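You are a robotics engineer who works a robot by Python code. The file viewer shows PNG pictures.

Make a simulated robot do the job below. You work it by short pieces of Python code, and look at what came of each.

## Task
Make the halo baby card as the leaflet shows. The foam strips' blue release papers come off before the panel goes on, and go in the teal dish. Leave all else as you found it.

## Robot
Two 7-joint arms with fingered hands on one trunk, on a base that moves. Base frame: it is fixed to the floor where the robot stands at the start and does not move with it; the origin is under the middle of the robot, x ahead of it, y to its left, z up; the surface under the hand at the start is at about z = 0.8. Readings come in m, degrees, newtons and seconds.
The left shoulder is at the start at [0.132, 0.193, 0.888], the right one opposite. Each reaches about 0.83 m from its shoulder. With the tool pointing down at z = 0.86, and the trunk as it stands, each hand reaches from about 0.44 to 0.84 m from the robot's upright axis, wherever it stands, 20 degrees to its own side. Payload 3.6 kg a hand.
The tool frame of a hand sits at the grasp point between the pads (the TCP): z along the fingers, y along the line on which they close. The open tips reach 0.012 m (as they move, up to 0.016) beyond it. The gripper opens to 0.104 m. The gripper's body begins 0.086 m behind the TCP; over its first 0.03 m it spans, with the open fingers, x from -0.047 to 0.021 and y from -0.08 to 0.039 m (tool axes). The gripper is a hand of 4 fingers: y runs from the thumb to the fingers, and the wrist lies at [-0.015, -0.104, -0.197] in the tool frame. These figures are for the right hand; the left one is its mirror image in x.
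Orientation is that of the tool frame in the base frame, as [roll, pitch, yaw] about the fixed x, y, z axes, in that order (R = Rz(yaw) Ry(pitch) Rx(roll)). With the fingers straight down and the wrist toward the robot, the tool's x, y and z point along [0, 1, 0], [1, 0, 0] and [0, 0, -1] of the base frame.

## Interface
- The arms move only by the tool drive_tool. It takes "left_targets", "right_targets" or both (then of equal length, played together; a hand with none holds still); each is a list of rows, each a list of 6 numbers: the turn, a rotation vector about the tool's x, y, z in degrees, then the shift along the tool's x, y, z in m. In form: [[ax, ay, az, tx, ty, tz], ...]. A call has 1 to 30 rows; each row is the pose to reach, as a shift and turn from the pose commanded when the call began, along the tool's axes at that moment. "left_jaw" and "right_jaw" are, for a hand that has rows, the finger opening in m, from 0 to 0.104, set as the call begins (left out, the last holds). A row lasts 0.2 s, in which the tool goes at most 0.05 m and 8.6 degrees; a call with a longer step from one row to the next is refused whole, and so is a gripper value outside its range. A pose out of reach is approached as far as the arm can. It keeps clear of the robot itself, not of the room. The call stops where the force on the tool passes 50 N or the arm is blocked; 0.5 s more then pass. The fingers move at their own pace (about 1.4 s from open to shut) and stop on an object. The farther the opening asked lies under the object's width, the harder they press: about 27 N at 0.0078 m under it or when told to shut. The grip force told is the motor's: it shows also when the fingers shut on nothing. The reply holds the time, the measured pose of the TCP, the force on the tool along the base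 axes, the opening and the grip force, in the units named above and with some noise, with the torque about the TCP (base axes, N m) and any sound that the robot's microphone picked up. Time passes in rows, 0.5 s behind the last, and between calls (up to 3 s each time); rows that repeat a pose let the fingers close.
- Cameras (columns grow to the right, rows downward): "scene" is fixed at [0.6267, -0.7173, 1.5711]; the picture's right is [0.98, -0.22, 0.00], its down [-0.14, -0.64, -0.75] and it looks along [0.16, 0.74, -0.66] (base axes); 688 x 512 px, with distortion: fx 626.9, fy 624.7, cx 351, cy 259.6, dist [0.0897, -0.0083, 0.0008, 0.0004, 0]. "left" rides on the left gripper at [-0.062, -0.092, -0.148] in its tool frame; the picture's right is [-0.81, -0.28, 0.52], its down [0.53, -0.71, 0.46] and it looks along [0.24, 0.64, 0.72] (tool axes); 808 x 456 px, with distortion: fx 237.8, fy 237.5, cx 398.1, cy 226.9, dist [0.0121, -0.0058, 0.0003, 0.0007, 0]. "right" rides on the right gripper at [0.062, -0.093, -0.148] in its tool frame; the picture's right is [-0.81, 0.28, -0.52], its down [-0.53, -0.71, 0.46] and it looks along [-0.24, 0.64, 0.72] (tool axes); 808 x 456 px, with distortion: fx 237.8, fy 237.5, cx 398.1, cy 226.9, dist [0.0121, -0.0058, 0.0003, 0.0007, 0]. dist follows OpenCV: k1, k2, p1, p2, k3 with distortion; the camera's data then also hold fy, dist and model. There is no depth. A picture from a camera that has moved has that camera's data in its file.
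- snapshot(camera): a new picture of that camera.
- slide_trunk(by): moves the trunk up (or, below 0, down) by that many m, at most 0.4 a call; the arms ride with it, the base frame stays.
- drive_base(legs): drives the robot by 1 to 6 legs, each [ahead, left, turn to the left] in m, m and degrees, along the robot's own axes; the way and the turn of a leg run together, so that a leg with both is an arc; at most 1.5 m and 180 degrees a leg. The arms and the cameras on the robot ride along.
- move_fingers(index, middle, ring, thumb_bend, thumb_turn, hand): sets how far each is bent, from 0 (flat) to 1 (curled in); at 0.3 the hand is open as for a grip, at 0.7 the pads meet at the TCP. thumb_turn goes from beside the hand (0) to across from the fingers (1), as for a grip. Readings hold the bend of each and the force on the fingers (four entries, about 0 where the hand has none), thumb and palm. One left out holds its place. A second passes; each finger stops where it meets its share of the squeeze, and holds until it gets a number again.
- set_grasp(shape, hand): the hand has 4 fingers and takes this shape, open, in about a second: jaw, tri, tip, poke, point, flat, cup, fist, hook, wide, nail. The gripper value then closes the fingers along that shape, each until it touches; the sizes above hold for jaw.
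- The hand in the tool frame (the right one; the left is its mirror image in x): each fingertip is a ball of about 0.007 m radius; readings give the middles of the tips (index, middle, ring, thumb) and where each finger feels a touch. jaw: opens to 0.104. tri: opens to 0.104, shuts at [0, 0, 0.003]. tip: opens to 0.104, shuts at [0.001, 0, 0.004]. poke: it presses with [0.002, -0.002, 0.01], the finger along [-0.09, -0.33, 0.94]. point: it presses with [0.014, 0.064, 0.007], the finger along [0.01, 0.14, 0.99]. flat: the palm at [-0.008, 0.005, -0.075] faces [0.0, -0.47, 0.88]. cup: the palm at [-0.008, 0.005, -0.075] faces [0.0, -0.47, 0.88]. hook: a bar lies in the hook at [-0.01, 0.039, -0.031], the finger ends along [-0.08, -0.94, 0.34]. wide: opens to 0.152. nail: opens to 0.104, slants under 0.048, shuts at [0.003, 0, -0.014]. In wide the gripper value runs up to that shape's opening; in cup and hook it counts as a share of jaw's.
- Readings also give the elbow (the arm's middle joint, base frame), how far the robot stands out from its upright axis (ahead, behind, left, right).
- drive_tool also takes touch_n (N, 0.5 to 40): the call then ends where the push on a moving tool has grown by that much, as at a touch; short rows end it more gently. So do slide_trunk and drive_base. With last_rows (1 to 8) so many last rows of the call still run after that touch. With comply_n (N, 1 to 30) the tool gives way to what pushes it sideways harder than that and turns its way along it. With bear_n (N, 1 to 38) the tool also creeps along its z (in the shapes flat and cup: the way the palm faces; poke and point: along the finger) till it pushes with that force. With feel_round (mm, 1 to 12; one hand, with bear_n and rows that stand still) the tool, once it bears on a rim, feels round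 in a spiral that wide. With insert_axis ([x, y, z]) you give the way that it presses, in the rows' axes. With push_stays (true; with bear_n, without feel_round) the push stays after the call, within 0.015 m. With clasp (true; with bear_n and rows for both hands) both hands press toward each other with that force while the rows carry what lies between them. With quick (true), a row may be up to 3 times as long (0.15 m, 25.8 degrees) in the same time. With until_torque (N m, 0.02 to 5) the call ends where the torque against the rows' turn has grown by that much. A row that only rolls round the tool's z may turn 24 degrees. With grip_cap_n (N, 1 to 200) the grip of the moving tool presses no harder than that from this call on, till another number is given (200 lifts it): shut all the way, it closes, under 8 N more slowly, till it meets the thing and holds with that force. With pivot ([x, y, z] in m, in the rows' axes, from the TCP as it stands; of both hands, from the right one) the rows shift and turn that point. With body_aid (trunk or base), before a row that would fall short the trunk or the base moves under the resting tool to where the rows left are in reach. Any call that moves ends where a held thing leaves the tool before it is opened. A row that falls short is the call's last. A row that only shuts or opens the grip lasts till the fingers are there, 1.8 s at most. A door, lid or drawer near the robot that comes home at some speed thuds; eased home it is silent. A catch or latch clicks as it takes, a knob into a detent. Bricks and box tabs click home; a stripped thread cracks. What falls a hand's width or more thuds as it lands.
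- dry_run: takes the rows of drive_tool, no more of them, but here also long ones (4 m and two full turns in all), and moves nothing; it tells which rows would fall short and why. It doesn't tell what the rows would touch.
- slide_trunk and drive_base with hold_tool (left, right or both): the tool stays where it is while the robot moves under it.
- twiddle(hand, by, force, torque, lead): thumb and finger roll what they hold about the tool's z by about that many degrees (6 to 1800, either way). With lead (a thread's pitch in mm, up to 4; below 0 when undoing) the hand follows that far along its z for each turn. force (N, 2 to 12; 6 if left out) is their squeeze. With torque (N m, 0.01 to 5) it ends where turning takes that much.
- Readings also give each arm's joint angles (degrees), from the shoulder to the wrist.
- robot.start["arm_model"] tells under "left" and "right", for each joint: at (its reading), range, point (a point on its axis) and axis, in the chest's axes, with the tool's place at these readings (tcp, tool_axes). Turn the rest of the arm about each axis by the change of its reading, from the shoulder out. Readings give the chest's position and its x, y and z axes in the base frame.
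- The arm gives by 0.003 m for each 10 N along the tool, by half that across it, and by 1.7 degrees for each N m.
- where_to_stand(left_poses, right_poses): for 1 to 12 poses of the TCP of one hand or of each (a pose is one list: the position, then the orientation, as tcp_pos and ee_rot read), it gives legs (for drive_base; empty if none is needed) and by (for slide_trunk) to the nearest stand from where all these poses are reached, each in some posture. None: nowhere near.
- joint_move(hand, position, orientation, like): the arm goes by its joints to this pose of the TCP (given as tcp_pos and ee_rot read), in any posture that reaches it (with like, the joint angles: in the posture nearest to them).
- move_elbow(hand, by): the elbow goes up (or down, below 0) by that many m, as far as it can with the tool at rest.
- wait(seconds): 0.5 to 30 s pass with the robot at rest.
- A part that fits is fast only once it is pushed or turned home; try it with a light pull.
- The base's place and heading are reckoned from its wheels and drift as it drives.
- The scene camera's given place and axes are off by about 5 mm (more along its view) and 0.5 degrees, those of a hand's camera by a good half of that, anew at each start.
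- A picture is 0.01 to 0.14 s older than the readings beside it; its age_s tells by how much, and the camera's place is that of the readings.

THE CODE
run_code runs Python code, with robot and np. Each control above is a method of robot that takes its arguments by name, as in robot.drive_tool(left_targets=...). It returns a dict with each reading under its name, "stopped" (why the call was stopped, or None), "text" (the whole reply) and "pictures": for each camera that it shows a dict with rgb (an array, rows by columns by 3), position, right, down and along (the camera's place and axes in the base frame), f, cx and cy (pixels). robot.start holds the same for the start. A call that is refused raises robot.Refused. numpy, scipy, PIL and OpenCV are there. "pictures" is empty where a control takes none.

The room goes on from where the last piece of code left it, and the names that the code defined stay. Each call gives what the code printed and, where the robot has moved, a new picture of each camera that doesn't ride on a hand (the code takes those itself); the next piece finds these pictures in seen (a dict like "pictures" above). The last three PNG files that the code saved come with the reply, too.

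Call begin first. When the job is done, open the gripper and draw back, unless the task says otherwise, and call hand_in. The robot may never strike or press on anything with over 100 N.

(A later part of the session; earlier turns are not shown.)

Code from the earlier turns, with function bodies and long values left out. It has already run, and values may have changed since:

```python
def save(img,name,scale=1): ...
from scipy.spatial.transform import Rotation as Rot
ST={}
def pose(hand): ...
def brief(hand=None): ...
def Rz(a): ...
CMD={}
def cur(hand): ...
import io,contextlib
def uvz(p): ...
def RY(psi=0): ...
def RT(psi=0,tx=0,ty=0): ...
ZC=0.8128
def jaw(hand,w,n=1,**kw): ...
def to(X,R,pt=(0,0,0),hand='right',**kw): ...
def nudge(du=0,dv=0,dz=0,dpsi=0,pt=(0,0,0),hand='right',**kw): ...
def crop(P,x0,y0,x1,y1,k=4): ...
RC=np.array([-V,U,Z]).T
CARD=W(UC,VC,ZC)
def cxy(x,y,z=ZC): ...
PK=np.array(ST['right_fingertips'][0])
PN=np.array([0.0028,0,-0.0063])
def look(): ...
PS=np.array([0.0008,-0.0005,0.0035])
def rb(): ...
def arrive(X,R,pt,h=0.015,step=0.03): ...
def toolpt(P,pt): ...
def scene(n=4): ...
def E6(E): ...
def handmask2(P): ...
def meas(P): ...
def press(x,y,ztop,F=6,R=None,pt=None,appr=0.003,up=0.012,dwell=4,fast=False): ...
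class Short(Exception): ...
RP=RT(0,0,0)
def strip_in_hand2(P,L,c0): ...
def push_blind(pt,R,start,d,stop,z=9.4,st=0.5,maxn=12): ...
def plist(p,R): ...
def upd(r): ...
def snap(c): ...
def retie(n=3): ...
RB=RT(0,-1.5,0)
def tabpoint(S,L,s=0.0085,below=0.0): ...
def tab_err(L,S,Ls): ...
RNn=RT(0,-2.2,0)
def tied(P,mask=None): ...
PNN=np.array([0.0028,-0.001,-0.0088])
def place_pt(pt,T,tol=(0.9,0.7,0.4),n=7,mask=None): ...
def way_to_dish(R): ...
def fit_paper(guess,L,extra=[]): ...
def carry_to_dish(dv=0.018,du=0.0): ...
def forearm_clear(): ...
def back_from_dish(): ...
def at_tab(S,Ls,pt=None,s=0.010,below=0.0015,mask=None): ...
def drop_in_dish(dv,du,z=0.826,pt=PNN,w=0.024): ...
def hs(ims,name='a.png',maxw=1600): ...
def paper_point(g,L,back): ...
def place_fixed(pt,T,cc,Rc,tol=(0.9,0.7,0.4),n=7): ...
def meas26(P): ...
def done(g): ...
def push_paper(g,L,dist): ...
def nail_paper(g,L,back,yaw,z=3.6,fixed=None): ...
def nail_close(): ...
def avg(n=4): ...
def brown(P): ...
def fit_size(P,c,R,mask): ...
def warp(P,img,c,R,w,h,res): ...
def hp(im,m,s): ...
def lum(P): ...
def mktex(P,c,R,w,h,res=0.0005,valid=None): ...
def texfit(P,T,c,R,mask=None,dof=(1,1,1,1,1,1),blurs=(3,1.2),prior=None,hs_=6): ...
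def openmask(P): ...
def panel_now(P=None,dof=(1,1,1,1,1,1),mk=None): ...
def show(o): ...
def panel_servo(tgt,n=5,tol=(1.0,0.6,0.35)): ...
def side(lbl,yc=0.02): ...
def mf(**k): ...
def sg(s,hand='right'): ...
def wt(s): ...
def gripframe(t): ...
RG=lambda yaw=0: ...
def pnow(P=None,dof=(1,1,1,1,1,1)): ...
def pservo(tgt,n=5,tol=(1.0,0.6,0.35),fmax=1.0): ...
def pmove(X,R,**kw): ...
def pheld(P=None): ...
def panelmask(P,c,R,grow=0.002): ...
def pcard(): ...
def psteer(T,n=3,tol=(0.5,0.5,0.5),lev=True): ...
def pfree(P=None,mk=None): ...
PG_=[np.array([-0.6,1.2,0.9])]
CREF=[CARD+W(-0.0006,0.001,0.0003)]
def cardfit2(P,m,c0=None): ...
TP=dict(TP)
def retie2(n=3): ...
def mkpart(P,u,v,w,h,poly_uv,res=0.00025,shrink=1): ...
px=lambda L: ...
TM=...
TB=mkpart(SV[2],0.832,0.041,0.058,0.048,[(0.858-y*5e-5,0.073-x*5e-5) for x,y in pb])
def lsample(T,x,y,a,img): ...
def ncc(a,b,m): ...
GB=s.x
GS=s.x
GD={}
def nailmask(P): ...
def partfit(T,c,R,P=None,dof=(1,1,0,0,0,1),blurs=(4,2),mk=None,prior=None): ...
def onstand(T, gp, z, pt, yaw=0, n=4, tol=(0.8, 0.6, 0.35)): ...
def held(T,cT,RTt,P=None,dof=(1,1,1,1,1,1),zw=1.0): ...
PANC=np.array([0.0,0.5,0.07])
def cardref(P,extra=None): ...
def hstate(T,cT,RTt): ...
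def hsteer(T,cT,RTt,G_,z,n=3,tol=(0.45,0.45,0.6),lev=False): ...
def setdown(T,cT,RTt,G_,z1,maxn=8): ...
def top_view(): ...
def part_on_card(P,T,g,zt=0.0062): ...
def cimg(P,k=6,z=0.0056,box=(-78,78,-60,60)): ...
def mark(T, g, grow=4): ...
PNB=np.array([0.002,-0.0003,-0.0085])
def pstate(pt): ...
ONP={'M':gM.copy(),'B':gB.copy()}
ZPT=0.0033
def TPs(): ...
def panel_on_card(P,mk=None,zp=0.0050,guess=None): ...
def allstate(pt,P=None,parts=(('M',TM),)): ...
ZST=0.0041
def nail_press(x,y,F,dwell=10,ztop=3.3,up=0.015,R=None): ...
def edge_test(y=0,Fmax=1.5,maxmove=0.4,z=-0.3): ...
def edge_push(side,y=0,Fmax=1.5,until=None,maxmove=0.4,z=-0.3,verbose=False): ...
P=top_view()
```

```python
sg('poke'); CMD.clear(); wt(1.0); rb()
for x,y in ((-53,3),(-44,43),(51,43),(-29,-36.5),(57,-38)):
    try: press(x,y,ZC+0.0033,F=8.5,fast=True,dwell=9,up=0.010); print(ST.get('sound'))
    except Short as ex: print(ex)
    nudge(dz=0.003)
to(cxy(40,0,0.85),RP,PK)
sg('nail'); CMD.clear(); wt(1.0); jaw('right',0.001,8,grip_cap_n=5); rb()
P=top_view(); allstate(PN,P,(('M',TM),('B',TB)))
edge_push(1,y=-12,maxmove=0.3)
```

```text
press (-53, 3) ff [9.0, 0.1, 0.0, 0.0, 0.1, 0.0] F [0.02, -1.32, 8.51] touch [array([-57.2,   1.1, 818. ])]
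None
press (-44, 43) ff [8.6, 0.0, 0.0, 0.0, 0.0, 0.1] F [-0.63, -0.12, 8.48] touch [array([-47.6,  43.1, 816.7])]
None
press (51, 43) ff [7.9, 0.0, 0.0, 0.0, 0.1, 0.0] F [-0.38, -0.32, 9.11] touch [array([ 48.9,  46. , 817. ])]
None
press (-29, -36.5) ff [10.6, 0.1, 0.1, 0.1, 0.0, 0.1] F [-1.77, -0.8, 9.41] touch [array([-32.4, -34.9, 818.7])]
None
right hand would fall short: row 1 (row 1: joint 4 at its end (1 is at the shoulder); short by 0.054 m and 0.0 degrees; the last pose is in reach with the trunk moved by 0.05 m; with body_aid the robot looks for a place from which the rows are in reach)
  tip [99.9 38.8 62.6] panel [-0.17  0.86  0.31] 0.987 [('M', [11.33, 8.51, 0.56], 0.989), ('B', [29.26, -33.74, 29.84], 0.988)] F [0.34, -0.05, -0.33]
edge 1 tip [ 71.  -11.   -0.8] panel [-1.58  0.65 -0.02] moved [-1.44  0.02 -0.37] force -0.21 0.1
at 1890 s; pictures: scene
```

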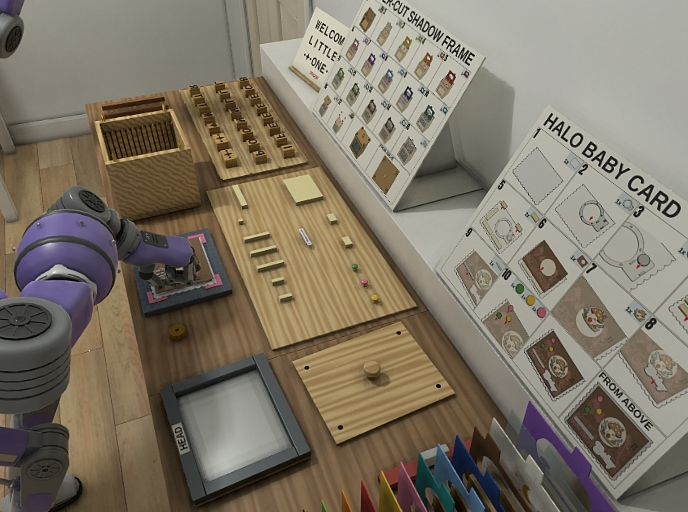

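```python
wt(0.5); brief('right'); print(ST['right_shape'],uvz(pose('right')[0]))
CMD.clear(); rb(); to(cxy(40,20,0.86),RY(0))
r=upd(robot.slide_trunk(by=0.05)); CMD.clear(); print(r['stopped'],uvz(pose('right')[0])); rb()
P=top_view(); allstate(PN,P,(('M',TM),('B',TB))); hs([cimg(P,7,z=0.0037)])
Q=scene(8); save(np.clip(crop(Q,135,260,235,315,14)*1.3,0,255).astype(np.uint8),'b.png')
```

```text
right pos [0.501  0.1068 0.8278] rot [177.6    0.2  100.06] F [0.1, 1.1, 0.0] w 0.0 gf 4.4 ff [0.0, 0.0, 0.0, 0.0, 0.2, 0.0] q [112.4, 61.4, -96.2, 142.6, -145.0, 81.3, -92.6] elb [0.3774, -0.2137, 1.0565]
t 1890.7 stopped None
nail [0.5119 0.0164 0.8278]
None [0.5426 0.0523 0.9087]
  tip [100.9  41.8  65.9] panel [-1.54  0.72 -0.11] 0.987 [('M', [11.34, 8.49, 0.56], 0.988), ('B', [29.49, -33.7, 29.93], 0.989)] F [0.26, -0.31, -0.04]
at 1895 s; pictures: scene, a.png, b.png
```

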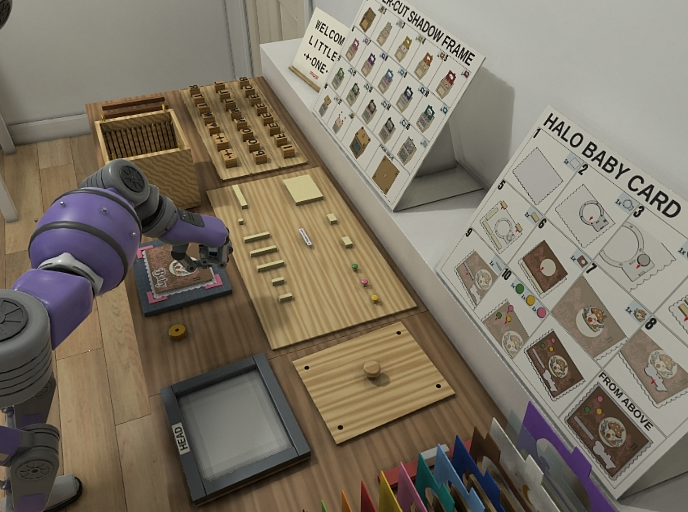

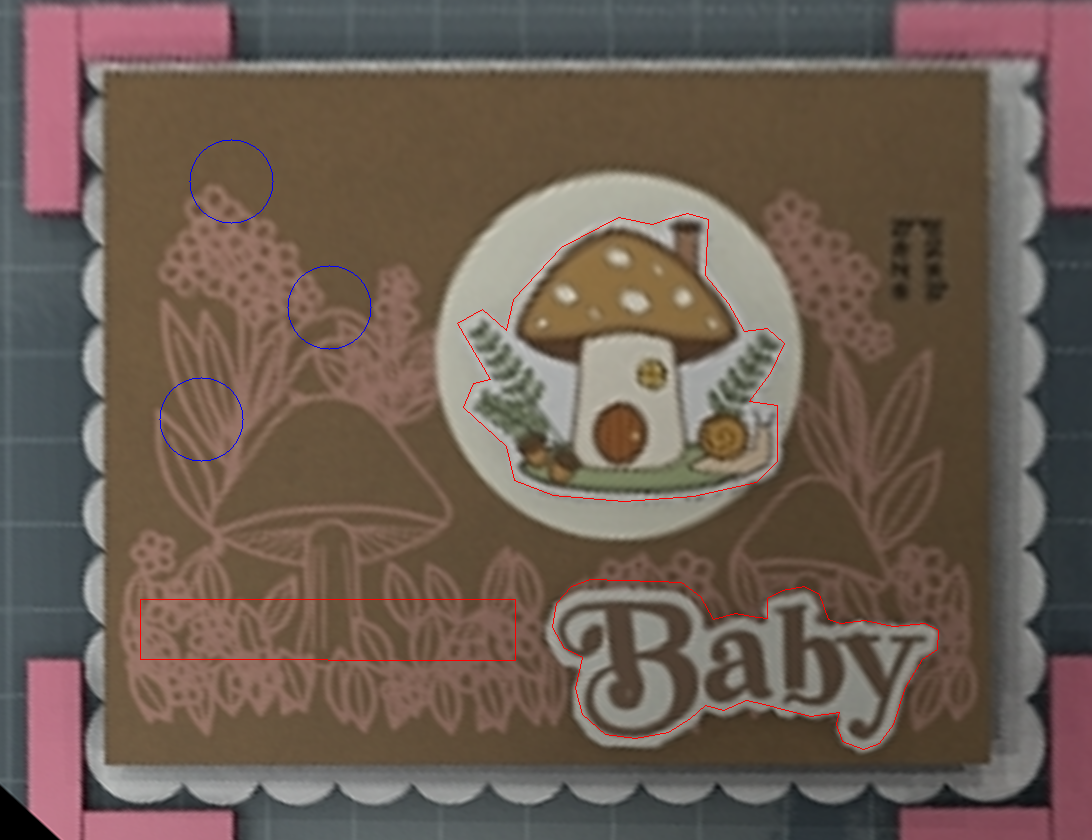

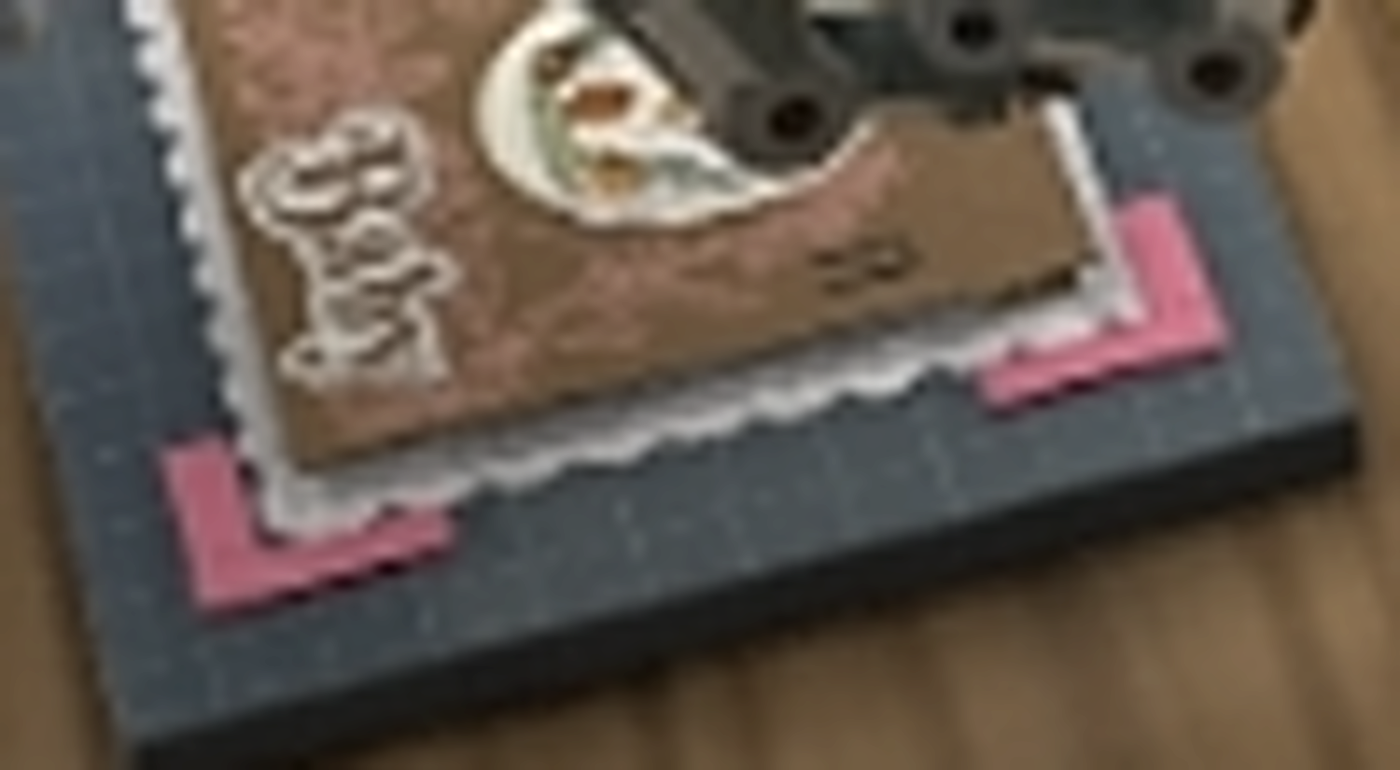

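```python
edge_push(-1,y=2,until=lambda g:g[0]>-0.75)
P=top_view(); allstate(PN,P,(('M',TM),('B',TB)))
sg('tip'); CMD.clear(); wt(1.0); jaw('right',0.001,9,grip_cap_n=25); rb(); print(ST['right_fingertips'],ST['right_finger forces'])
def tip_press(x,y,F,dwell=10,ztop=3.3,R=None,pt=None,up=0.018,maxdepth=0.014):
    R=RB if R is None else R; pt=PS if pt is None else pt
    to(cxy(x,y,ZC+0.028),R,pt); rb(); to(cxy(x,y,ZC+ztop/1000+0.0095),R,pt,step=0.006,hold=2); z0=cur('right')[0][2]
    for i in range(40):
        f=ST['right_mean force'][2]
        if f>=F or z0-cur('right')[0][2]>maxdepth: break
        nudge(dz=-(0.0008 if f<0.8 else min(0.0014,max(0.0005,(F-f)*0.0003))),hold=2)
    nudge(hold=dwell); P=look(); print('press',(x,y),'F',ST['right_mean force'],'ff',ST['right_finger forces'],'tip',(RC.T@(toolpt(P,pt)-CARD)*1000).round(1),'tips',ST['right_fingertips'][0],ST['right_fingertips'][3],ST.get('sound'))
    nudge(dz=z0-cur('right')[0][2]+0.001,step=0.002); nudge(dz=up,step=0.008)
tip_press(-24,-2,25,dwell=12)
```

```text
edge -1 tip [-70.2   2.6  -0.5] panel [-0.4   0.75  0.28] moved [1.51 0.29 0.09] force -0.29 0.1
  tip [101.8  42.4  65.5] panel [-0.12  0.83 -0.03] 0.986 [('M', [11.34, 8.5, 0.5], 0.988), ('B', [29.46, -33.72, 29.94], 0.988)] F [0.16, -0.22, -0.22]
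[[0.0054, -0.0123, -0.0022], [-0.0079, -0.0021, -0.0573], [-0.0252, -0.0049, -0.0647], [-0.0057, 0.0049, -0.003]] [0.0, 0.0, 0.0, 0.0, 0.0, 0.0]
!! stopped: None err 0.0061 0.6
!! stopped: None err 0.0063 0.6
press (-24, -2) F [-6.58, -1.98, 25.52] ff [4.1, 0.0, 0.1, 0.0, 23.7, 0.0] tip [-25.8  -2.    5.7] tips [0.0056, -0.0145, -0.0042] [-0.0077, 0.0092, -0.0052] None
!! stopped: None err 0.0081 0.6
at 1947 s; pictures: scene
```

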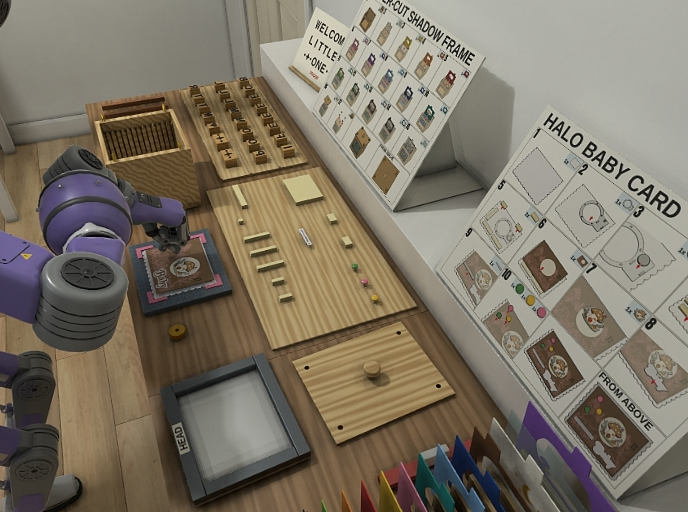

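```python
CMD.clear(); rb(); nudge(dz=0.01); jaw('right',0.03,6,grip_cap_n=5); sg('nail'); CMD.clear(); wt(1.0); jaw('right',0.001,8,grip_cap_n=5); rb(); print(ST['right_fingertips'])
P=top_view(); allstate(PN,P,(('M',TM),('B',TB))); hs([cimg(P,7,z=0.0037)])
```

```text
[[0.004, 0.0032, -0.0141], [-0.0077, -0.0033, -0.0569], [-0.025, -0.005, -0.0641], [0.0025, -0.0078, -0.0155]]
  tip [99.9 40.3 62.7] panel [-0.19  1.71 -0.19] 0.987 [('M', [11.34, 8.5, 0.55], 0.989), ('B', [29.46, -33.68, 29.98], 0.988)] F [0.03, -0.1, -0.15]
at 1959 s; pictures: scene, a.png
```

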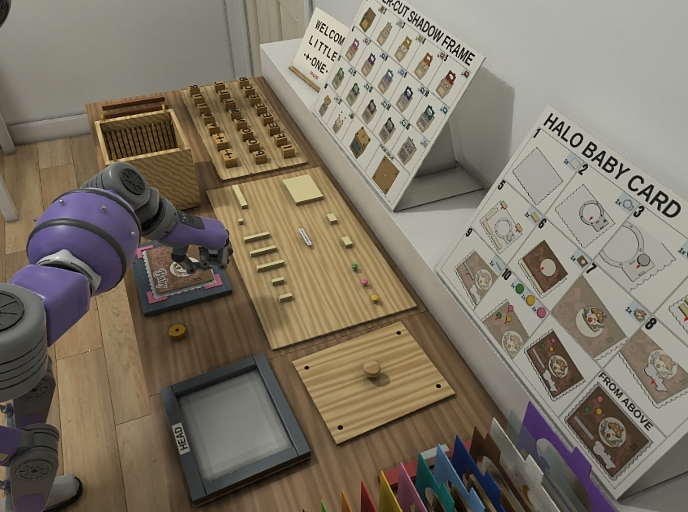

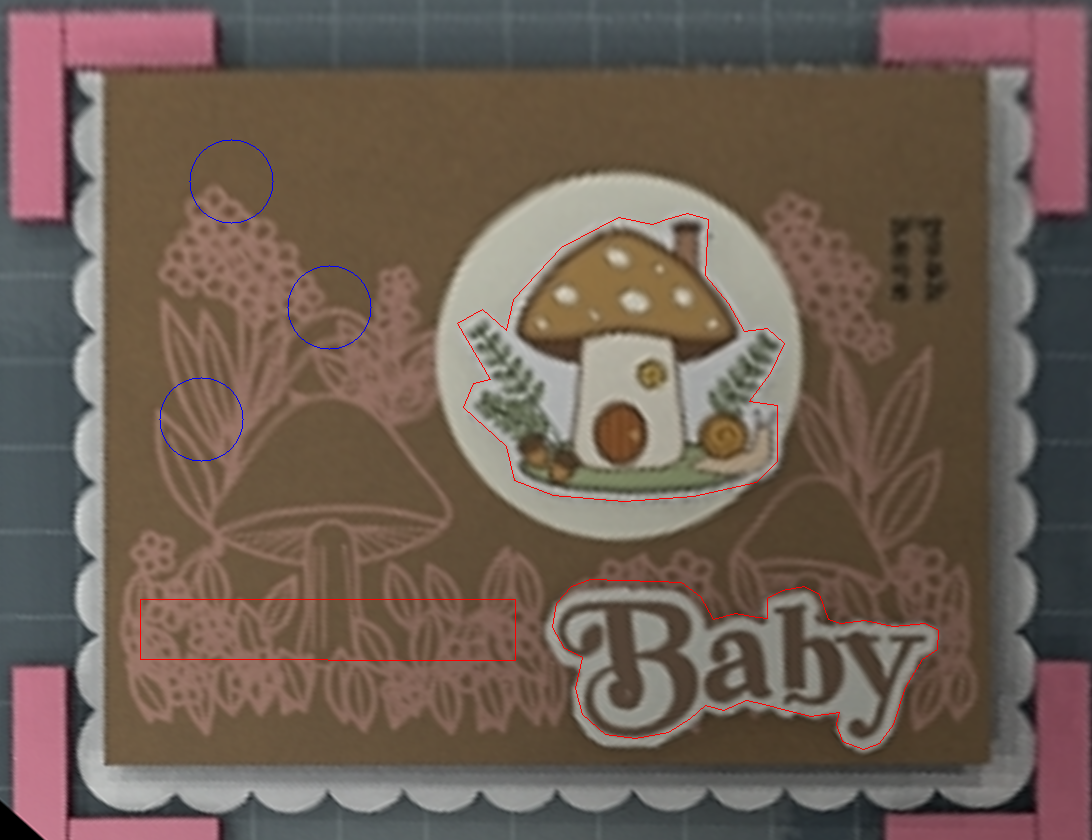

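```python
def top_push(x=0,until=lambda g:g[1]<0.6,Fmax=1.5,z=7.9):
    sg('tip'); CMD.clear(); wt(1.0); jaw('right',0.05,4,grip_cap_n=12); rb(); pt=np.array(ST['right_fingertips'][0]); R=RT(0,9,0)
    def st():
        b=io.StringIO()
        with contextlib.redirect_stdout(b): o=pstate(pt)
        return o
    start=(x,PG_[0][1]+58.0)
    to(cxy(*start,0.85),R,pt); arrive(cxy(*start,ZC+z/1000+0.001),R,pt,h=0.014)
    for i in range(4):
        L,g,f=st(); d=(np.array([*start,z])-L)/1000
        if np.abs(d).max()<0.0006 or f>0.8: break
        k=0.9 if np.abs(d).max()>0.003 else 0.6; nudge(du=d[1]*k,dv=-d[0]*k,dz=d[2]*k,step=0.004,hold=2)
    g0=g.copy()
    for i in range(22):
        nudge(du=-0.0004,dz=float(np.clip(z-L[2],-0.5,0.5))*0.0004,hold=3); L,g,f=st()
        if until(g) or f>Fmax: break
    print('top push: tip',L.round(1),'panel',g,'moved',(g-g0).round(2),'force',f,ST['right_mean force'])
    nudge(du=0.002); nudge(dz=0.025,step=0.007)
top_push(x=-8,until=lambda g:g[1]<0.8)
```

```text
top push: tip [-8.3 55.   7.6] panel [-0.05  0.07  0.22] moved [ 0.35 -1.72  0.35] force 0.2 [-0.13, 0.38, -0.09]
at 1980 s; pictures: scene
```

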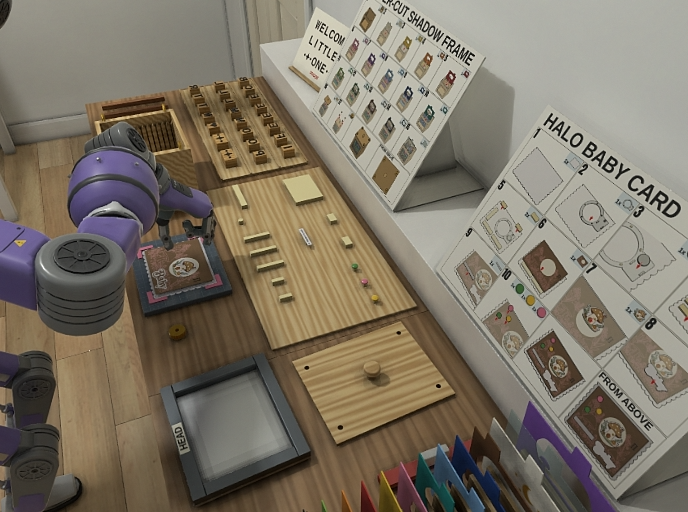

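```python
def cardref2(P,mk):
    c=CREF[0]+RC@np.array([PANC[0]/1000,PANC[1]/1000,ZPT]); c,R,sc,fr=texfit(P,TP,c,RC@Rz(PANC[2]),mk,dof=(1,1,1,0,0,1))
    Rc=R@Rz(-PANC[2]); return c-Rc@np.array([PANC[0]/1000,PANC[1]/1000,ZPT]),Rc,sc
PTH2=np.array(ST['right_fingertips'][3]); RH3=RT(0,-7,0); print(PTH2)
def thumb_press(x,y,F=8,dwell=8,ztop=3.3,up=0.014,fine=False):
    to(cxy(x,y,ZC+0.026),RH3,PTH2); rb(); to(cxy(x,y,ZC+ztop/1000+0.012),RH3,PTH2,step=0.007,hold=2)
    for i in range(3 if fine else 1):
        P=look(); cp,Rp,s=cardref2(P,handmask2(P))
        if s<0.6 or np.linalg.norm(cp-CARD)>0.006: cp,Rp=CARD,RC
        d=(np.array([x,y,ztop+9.5])-Rp.T@(toolpt(P,PTH2)-cp)*1000)/1000
        if np.abs(d).max()<0.0006: break
        k=1.0 if i==0 else 0.6; nudge(du=d[1]*k,dv=-d[0]*k,dz=d[2]*k,step=0.004,hold=2)
    z0=cur('right')[0][2]
    for i in range(24):
        f=ST['right_finger forces'][4]
        if f>=F or z0-cur('right')[0][2]>0.010: break
        nudge(dz=-(0.0008 if f<0.5 else min(0.0012,max(0.0005,(F-f)*0.0003))))
    nudge(hold=dwell); P=look(); t=(ST.get('right_touch') or [None]*4)[3]
    print('press',(x,y),'F',ST['right_mean force'],'ff',ST['right_finger forces'],'touch',(Rp.T@(toolpt(P,t)-cp)*1000).round(1) if t else None,ST.get('sound'))
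    nudge(dz=z0-cur('right')[0][2]+0.001,step=0.002); nudge(dz=up,step=0.008)
for x,y,fine in ((-55,0,0),(-45,41,0),(49,40,0),(-31,-40,0),(30,-45.8,1),(55,-42,1)):
    try: thumb_press(x,y,fine=fine)
    except Short as ex: print((x,y),ex)
to(cxy(40,0,0.86),RY(0))
P=top_view(); o=panel_on_card(P,mk=handmask2(P)); print(o[:3])
```

```text
[ 0.0002 -0.0324  0.0033]
press (-55, 0) F [-0.31, -0.61, 7.6] ff [0.0, 0.0, 0.0, 0.0, 7.9, 0.1] touch [-58.8  -3.    3.5] None
press (-45, 41) F [0.25, -0.27, 9.52] ff [0.0, 0.0, 0.1, 0.1, 8.9, 0.0] touch [-50.3  37.2   1.1] None
press (49, 40) F [-0.79, -1.25, 7.71] ff [0.1, 0.0, 0.0, 0.0, 8.7, 0.0] touch [44.7 35.6  2.7] None
press (-31, -40) F [-0.4, -0.6, 9.32] ff [0.1, 0.0, 0.1, 0.0, 8.9, 0.1] touch [-34.7 -42.9   2.8] None
press (30, -45.8) F [-1.42, -0.57, 7.29] ff [0.1, 0.1, 0.1, 0.1, 7.5, 0.0] touch [ 27.2 -48.2   3.1] None
press (55, -42) F [0.05, -0.14, 8.05] ff [0.0, 0.1, 0.0, 0.0, 7.2, 0.0] touch [ 52.7 -46.5   3.6] None
(array([-0.74,  0.79,  0.48]), 0.986, 296)
at 2042 s; pictures: scene
```

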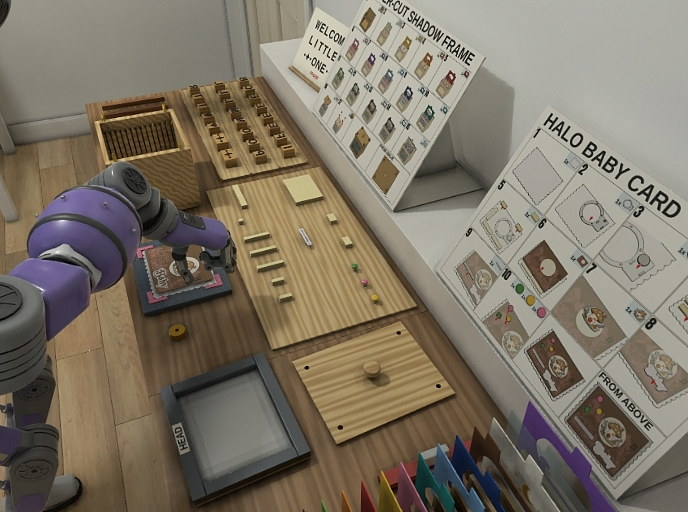

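```python
top_push(x=12,until=lambda g:g[1]<0.35)
```

```text
top push: tip [11.4 54.9  8. ] panel [-1.   -0.18  0.44] moved [-0.08 -1.03 -0.09] force 0.1 [0.28, -0.34, 0.34]
at 2064 s; pictures: scene
```

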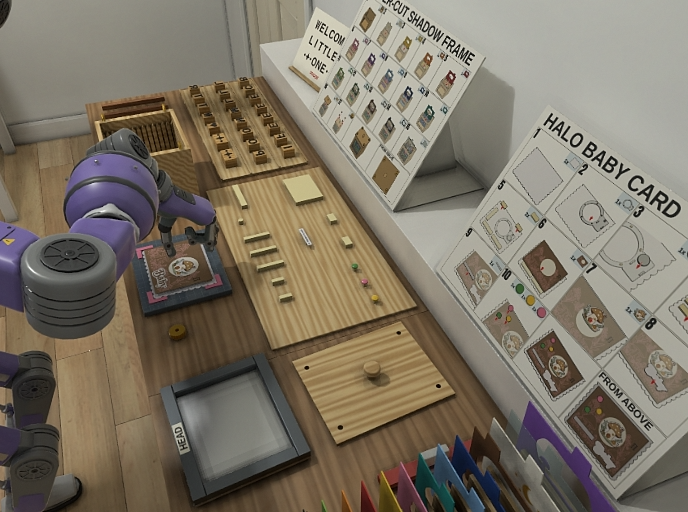

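```python
import inspect
names=[n for n,v in globals().items() if callable(v) and getattr(v,'__module__',None) in (None,'__main__',__name__) and not n.startswith('_')]
print([n for n in names][:130])
P=rb()
from PIL import Image
Image.fromarray(P['rgb']).resize((1616//1,912//1)).resize((1600,903)).save('a.png')
SC=scene()
Image.fromarray(SC['rgb']).resize((1376,1024)).save('b.png')
```

```text
['save', 'Kd', 'camR', 'ray', 'onz', 'proj', 'tri', 'rect', 'top', 'h', 'upd', 'pose', 'brief', 'snap', 'Rz', 'Rax', 'eul', 'cur', 'rows_for', 'rel', 'dry', 'go', 'mount', 'lookpose', 'avg', 'fk', 'burst', 'quiet', 'stack', 'cell', 'drive_to', 'W', 'uvz', 'RY', 'ttop', 'shot', 'short', 'ik', 'RT', 'handmask', 'rect_mask', 'topx', 'gsd', 'ba', 'zin', 'fix', 'look', 'vis', 'sweep', 'fitaff', 'cardview', 'tips_img', 'jaw', 'hs', 'edgefit_circle', 'mid', 'tipsW', 'rebase', 'to', 'nudge', 'settle', 'touchdown', 'crop', 'ringz', 'ringmodel', 'overlay', 'stat', 'profile', 'barrel', 'ring_edges', 'fitpose', 'desc', 'polymask', 'ringfit', 'cardfit', 'cxy', 'blob', 'ringLED', 'incard', 'view_card', 'cardimg', 'ring_on_card', 'press', 'circ3', 'cardpos', 'servo', 'cell_on_card', 'rect_edges', 'rect_pts', 'blue', 'stripfit', 'rb', 'arrive', 'toolpt', 'hover_strip', 'align_strip', 'strip_in_hand', 'scene', 'edge_obs', 'multifit', 'E6', 'corner', 'scene_on_card', 'strip_model', 'part_in_card', 'steer', 'strip_on_card', 'handmask2', 'strip_now', 'pushto', 'meas', 'Short', 'pick_strip', 'strip_in_hand2', 'push_blind', 'plist', 'retie', 'tabpoint', 'tab_err', 'at_tab', 'tied', 'px', 'place_pt', 'way_to_dish', 'fit_paper', 'carry_to_dish', 'forearm_clear', 'back_from_dish', 'drop_in_dish', 'paper_point']
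at 2064 s; pictures: a.png, b.png
```

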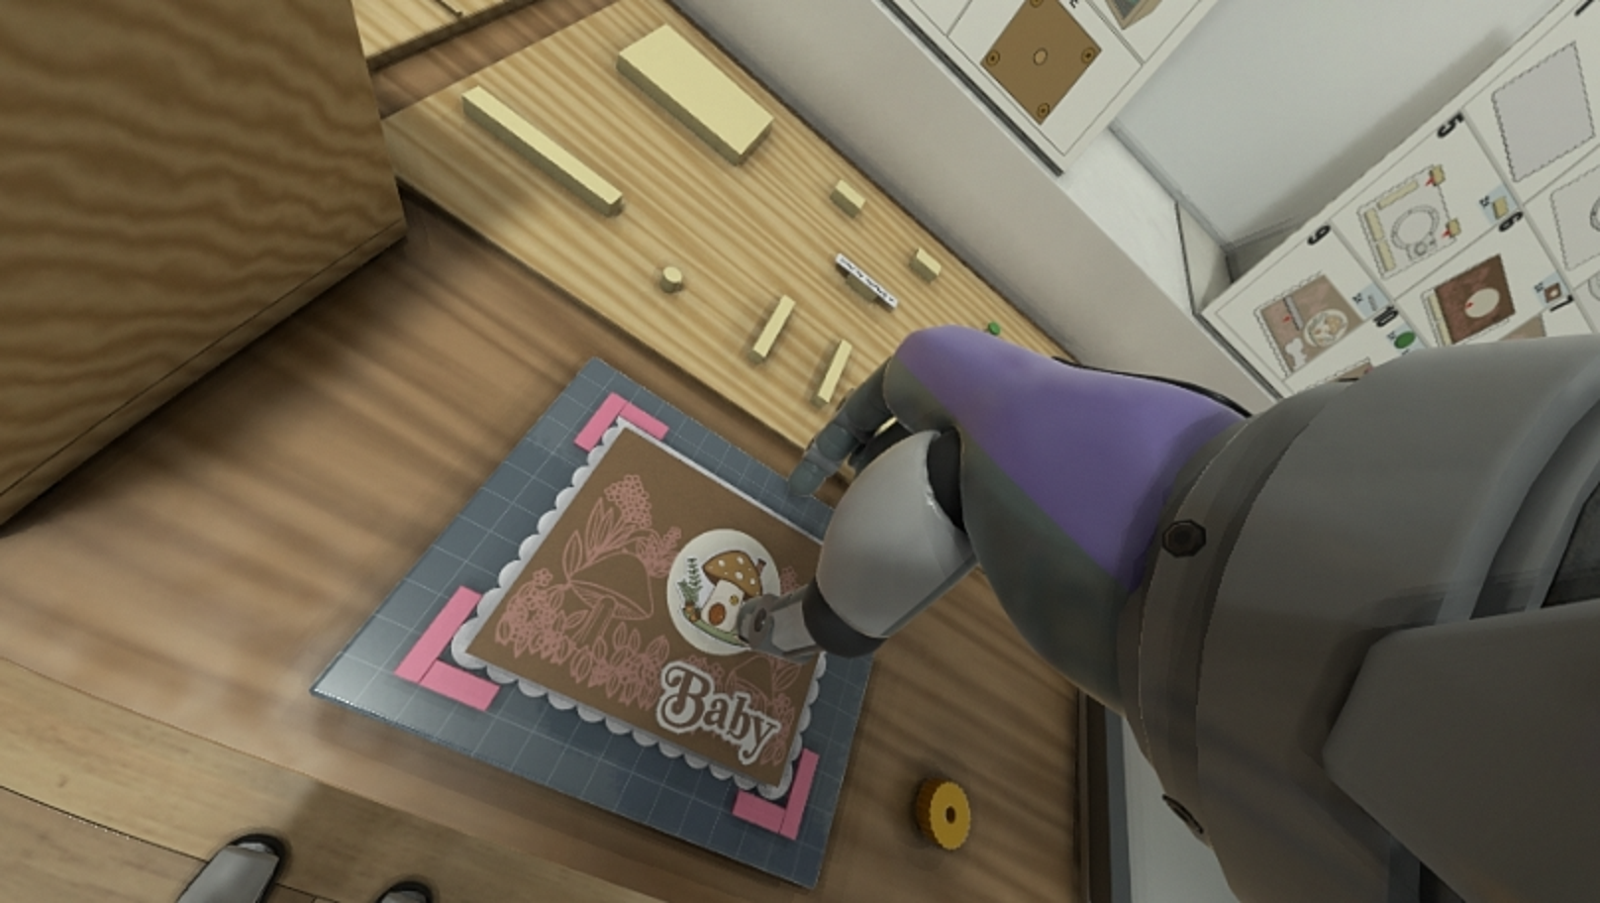

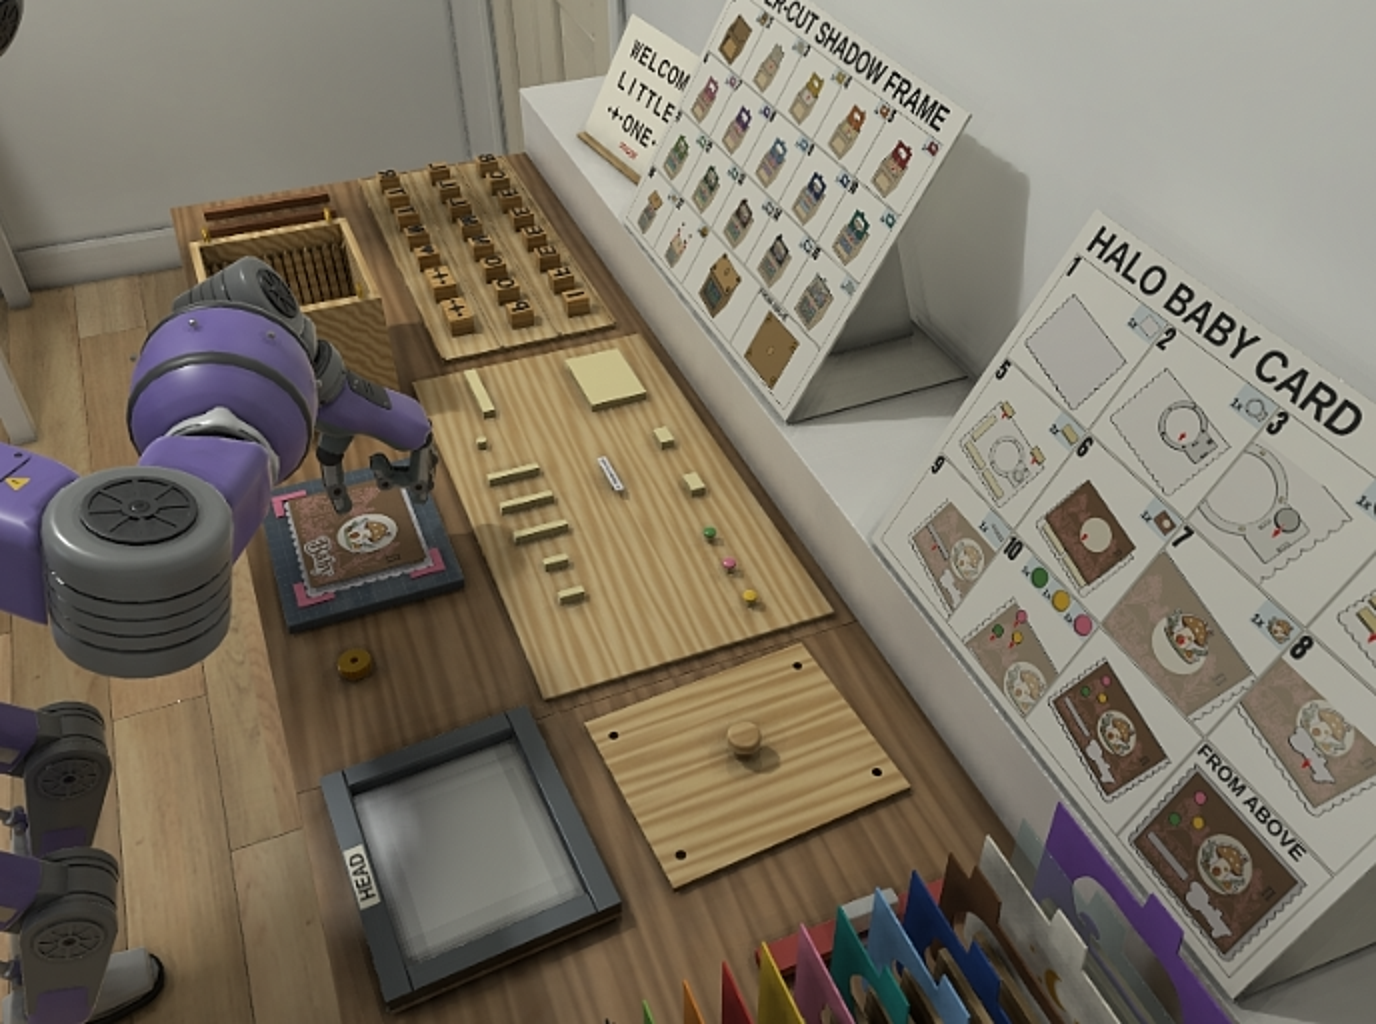

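```python
print('PN',PN,'PNN',PNN,'PNB',PNB,'PK',PK,'ZPT',ZPT,'ZST',ZST,'PANC',PANC,'ONP',ONP,'GD',GD,'GB',GB,'GS',GS, 'CREF',uvz(CREF[0]),'CARD',uvz(CARD))
```

```text
PN [ 0.0028  0.     -0.0063] PNN [ 0.0028 -0.001  -0.0088] PNB [ 0.002  -0.0003 -0.0085] PK [0.0022 0.0038 0.0039] ZPT 0.0033 ZST 0.0041 PANC [0.   0.5  0.07] ONP {'M': array([11.28,  8.33,  0.62]), 'B': array([ 29.15, -33.61,  29.84])} GD {'pink': array([-44.9544,  34.0884]), 'yellow': array([-30.9578,  16.1219]), 'green': array([-49.1809,   0.0826])} GB [ 29.8483 -32.8788  27.9403] GS [-31.1938 -29.8724  -0.1444] CREF [0.5221 0.0926 0.8128] CARD [0.5221 0.0926 0.8128]
at 2064 s; pictures: none, as the robot has not moved
```

```python
P=top_view(); print(panel_on_card(P)[:3])
im=cimg(P,9,z=0.0020,box=(-85,85,-68,68)); Image.fromarray(im).save('a.png'); print(im.shape)
```

```text
(array([-0.82, -0.19,  0.36]), 0.985, 307)
(1224, 1530, 3)
at 2065 s; pictures: scene, a.png
```

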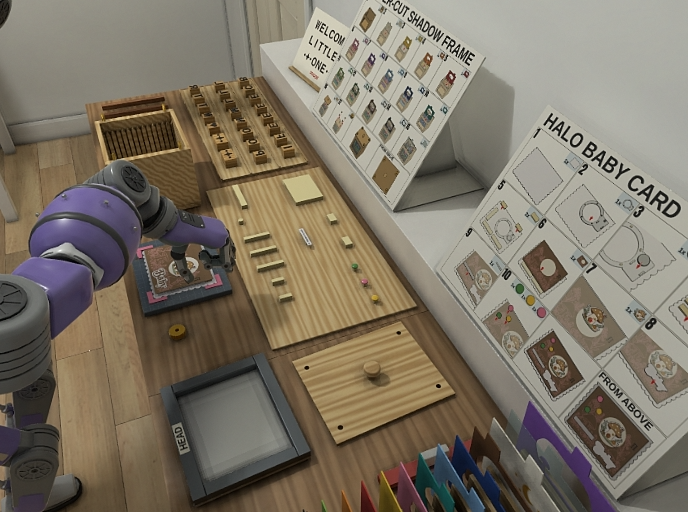

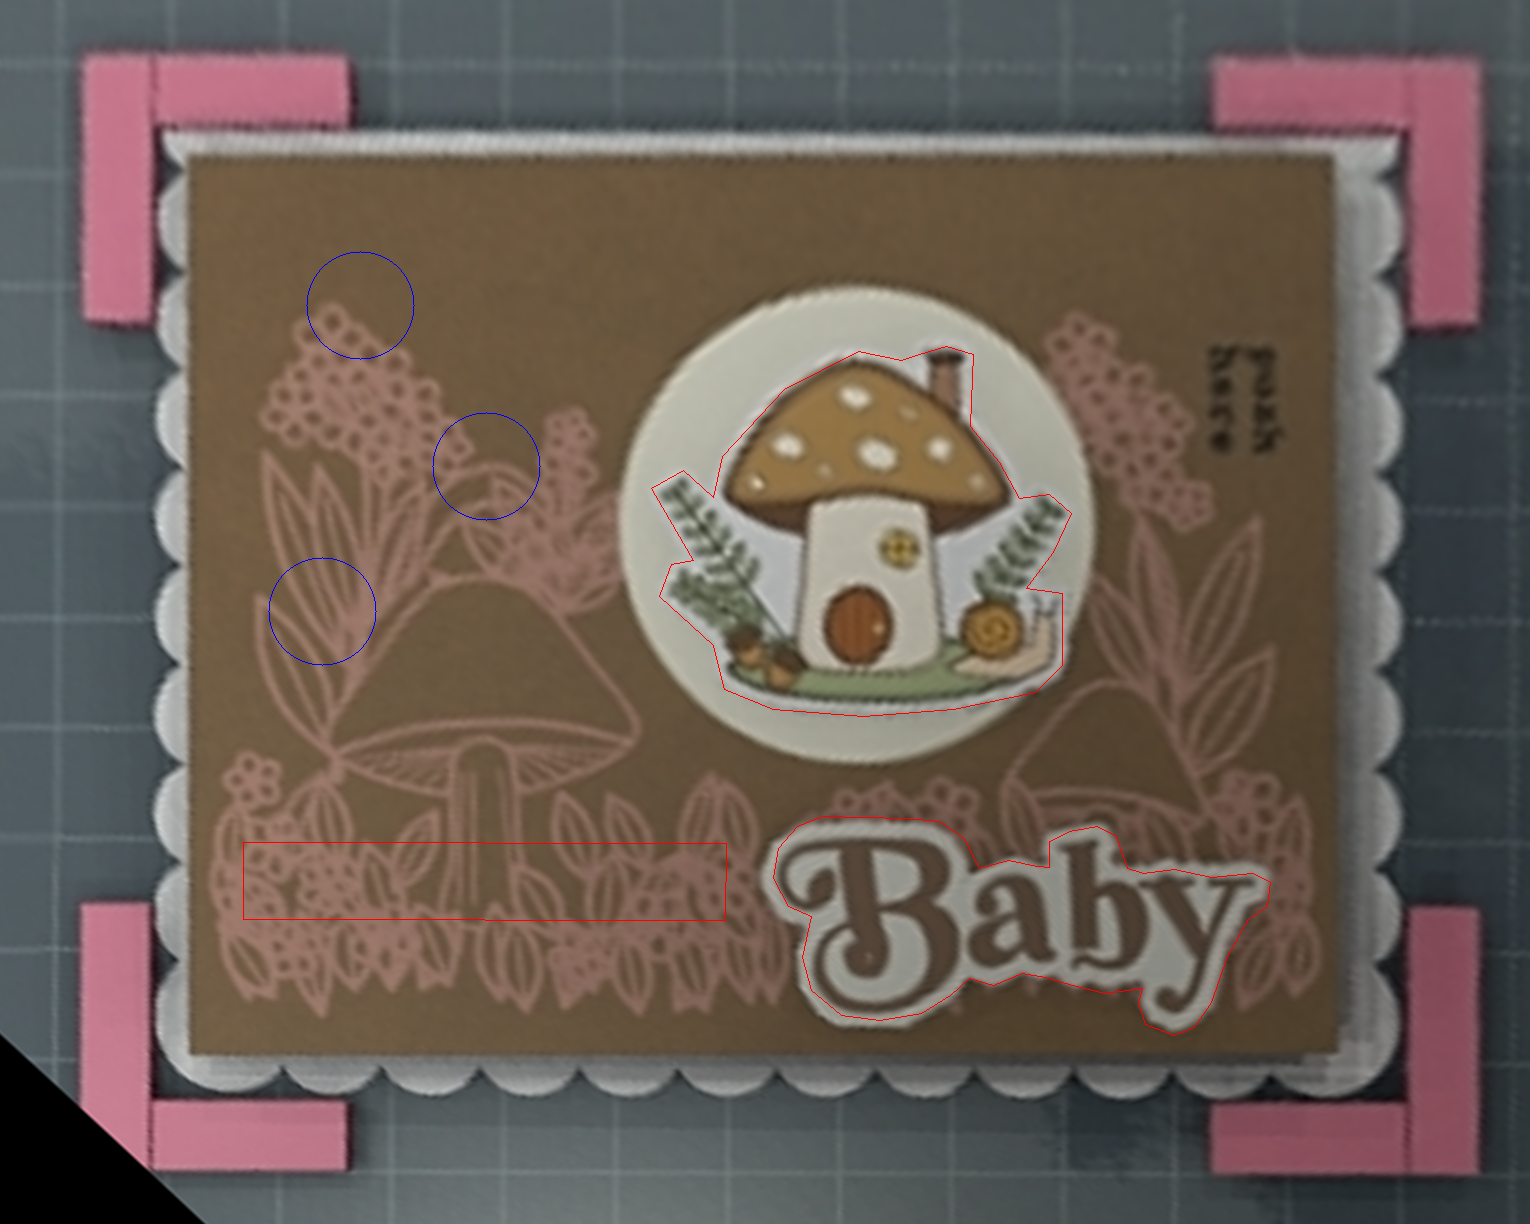

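```python
sg('nail'); CMD.clear(); wt(1); jaw('right',0.001,9,grip_cap_n=4); rb()
print(ST['right_fingertips'], np.degrees(Rot.from_matrix(RY(0).T@RNn).as_rotvec()))
to(cxy(45,-2,0.84),RNn,PN); arrive(cxy(45,-2,ZC+0.0055),RNn,PN,h=0.012); nudge(hold=3)
PB_=(('M',TM),('B',TB))
L,g,out=allstate(PN,parts=PB_)
for i in range(3):
    d=(np.array([44,-2,4.8])-L)/1000
    if np.abs(d).max()<0.0006: break
    nudge(du=d[1]*.7,dv=-d[0]*.7,dz=d[2]*.7,step=0.004,hold=3); L,g,out=allstate(PN,parts=PB_)
for i in range(8):
    if ST['right_mean force'][2]>0.5: break
    nudge(dz=-0.0004,hold=3); L,g,out=allstate(PN,parts=PB_)
P=look(); Image.fromarray(P['rgb'][130:400,220:560]).resize((1360,1080),Image.BICUBIC).save('a.png')
```

```text
[[0.0043, 0.0038, -0.0152], [-0.008, -0.0026, -0.0547], [-0.0245, -0.0045, -0.0627], [0.0014, -0.0074, -0.0149]] [-2.2 -0.   0. ]
  tip [47.3 -2.5 13.2] panel [-0.99 -0.45  0.43] 0.979 [('M', [11.34, 8.47, 0.55], 0.982), ('B', [29.5, -32.89, 30.68], 0.981)] F [0.11, -0.08, -0.1]
  tip [45.  -2.6  7.9] panel [-0.99 -0.38  0.44] 0.982 [('M', [11.34, 8.49, 0.54], 0.976), ('B', [29.45, -32.93, 30.6], 0.977)] F [-0.03, 0.06, 0.15]
  tip [43.7 -1.9  5.4] panel [-0.97 -0.37  0.45] 0.981 [('M', [11.34, 8.48, 0.54], 0.974), ('B', [29.42, -32.99, 30.47], 0.975)] F [0.08, 0.3, 0.24]
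  tip [43.6 -1.9  5.4] panel [-1.02 -0.37  0.46] 0.982 [('M', [11.35, 8.48, 0.57], 0.975), ('B', [29.43, -32.99, 30.47], 0.975)] F [-0.31, -0.21, -0.08]
  tip [43.6 -2.   4.6] panel [-1.01 -0.38  0.46] 0.982 [('M', [11.38, 8.49, 0.56], 0.974), ('B', [29.48, -32.94, 30.51], 0.972)] F [0.16, -0.2, 0.03]
  tip [43.6 -2.   4.6] panel [-1.02 -0.38  0.44] 0.983 [('M', [11.38, 8.49, 0.56], 0.976), ('B', [29.49, -32.95, 30.51], 0.973)] F [0.32, -0.1, -0.16]
  tip [43.6 -1.9  4.6] panel [-1.02 -0.38  0.45] 0.982 [('M', [11.38, 8.49, 0.56], 0.975), ('B', [29.48, -32.94, 30.52], 0.973)] F [-0.11, -0.02, -0.19]
  tip [43.6 -2.   4.6] panel [-1.03 -0.39  0.45] 0.982 [('M', [11.38, 8.49, 0.56], 0.975), ('B', [29.48, -32.94, 30.53], 0.972)] F [-0.16, -0.24, -0.13]
  tip [44.  -1.   3.4] panel [-0.98 -0.38  0.45] 0.981 [('M', [11.35, 8.47, 0.51], 0.976), ('B', [29.44, -32.99, 30.47], 0.974)] F [0.01, -0.19, -0.11]
  tip [44.  -1.   3.5] panel [-0.98 -0.35  0.47] 0.981 [('M', [11.35, 8.48, 0.51], 0.976), ('B', [29.43, -32.98, 30.49], 0.974)] F [0.16, 0.21, 0.03]
  tip [43.6 -2.   3.6] panel [-1.02 -0.36  0.47] 0.983 [('M', [11.35, 8.51, 0.59], 0.975), ('B', [29.44, -32.95, 30.5], 0.971)] F [-0.14, 0.15, -0.39]
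at 2085 s; pictures: scene, a.png
```

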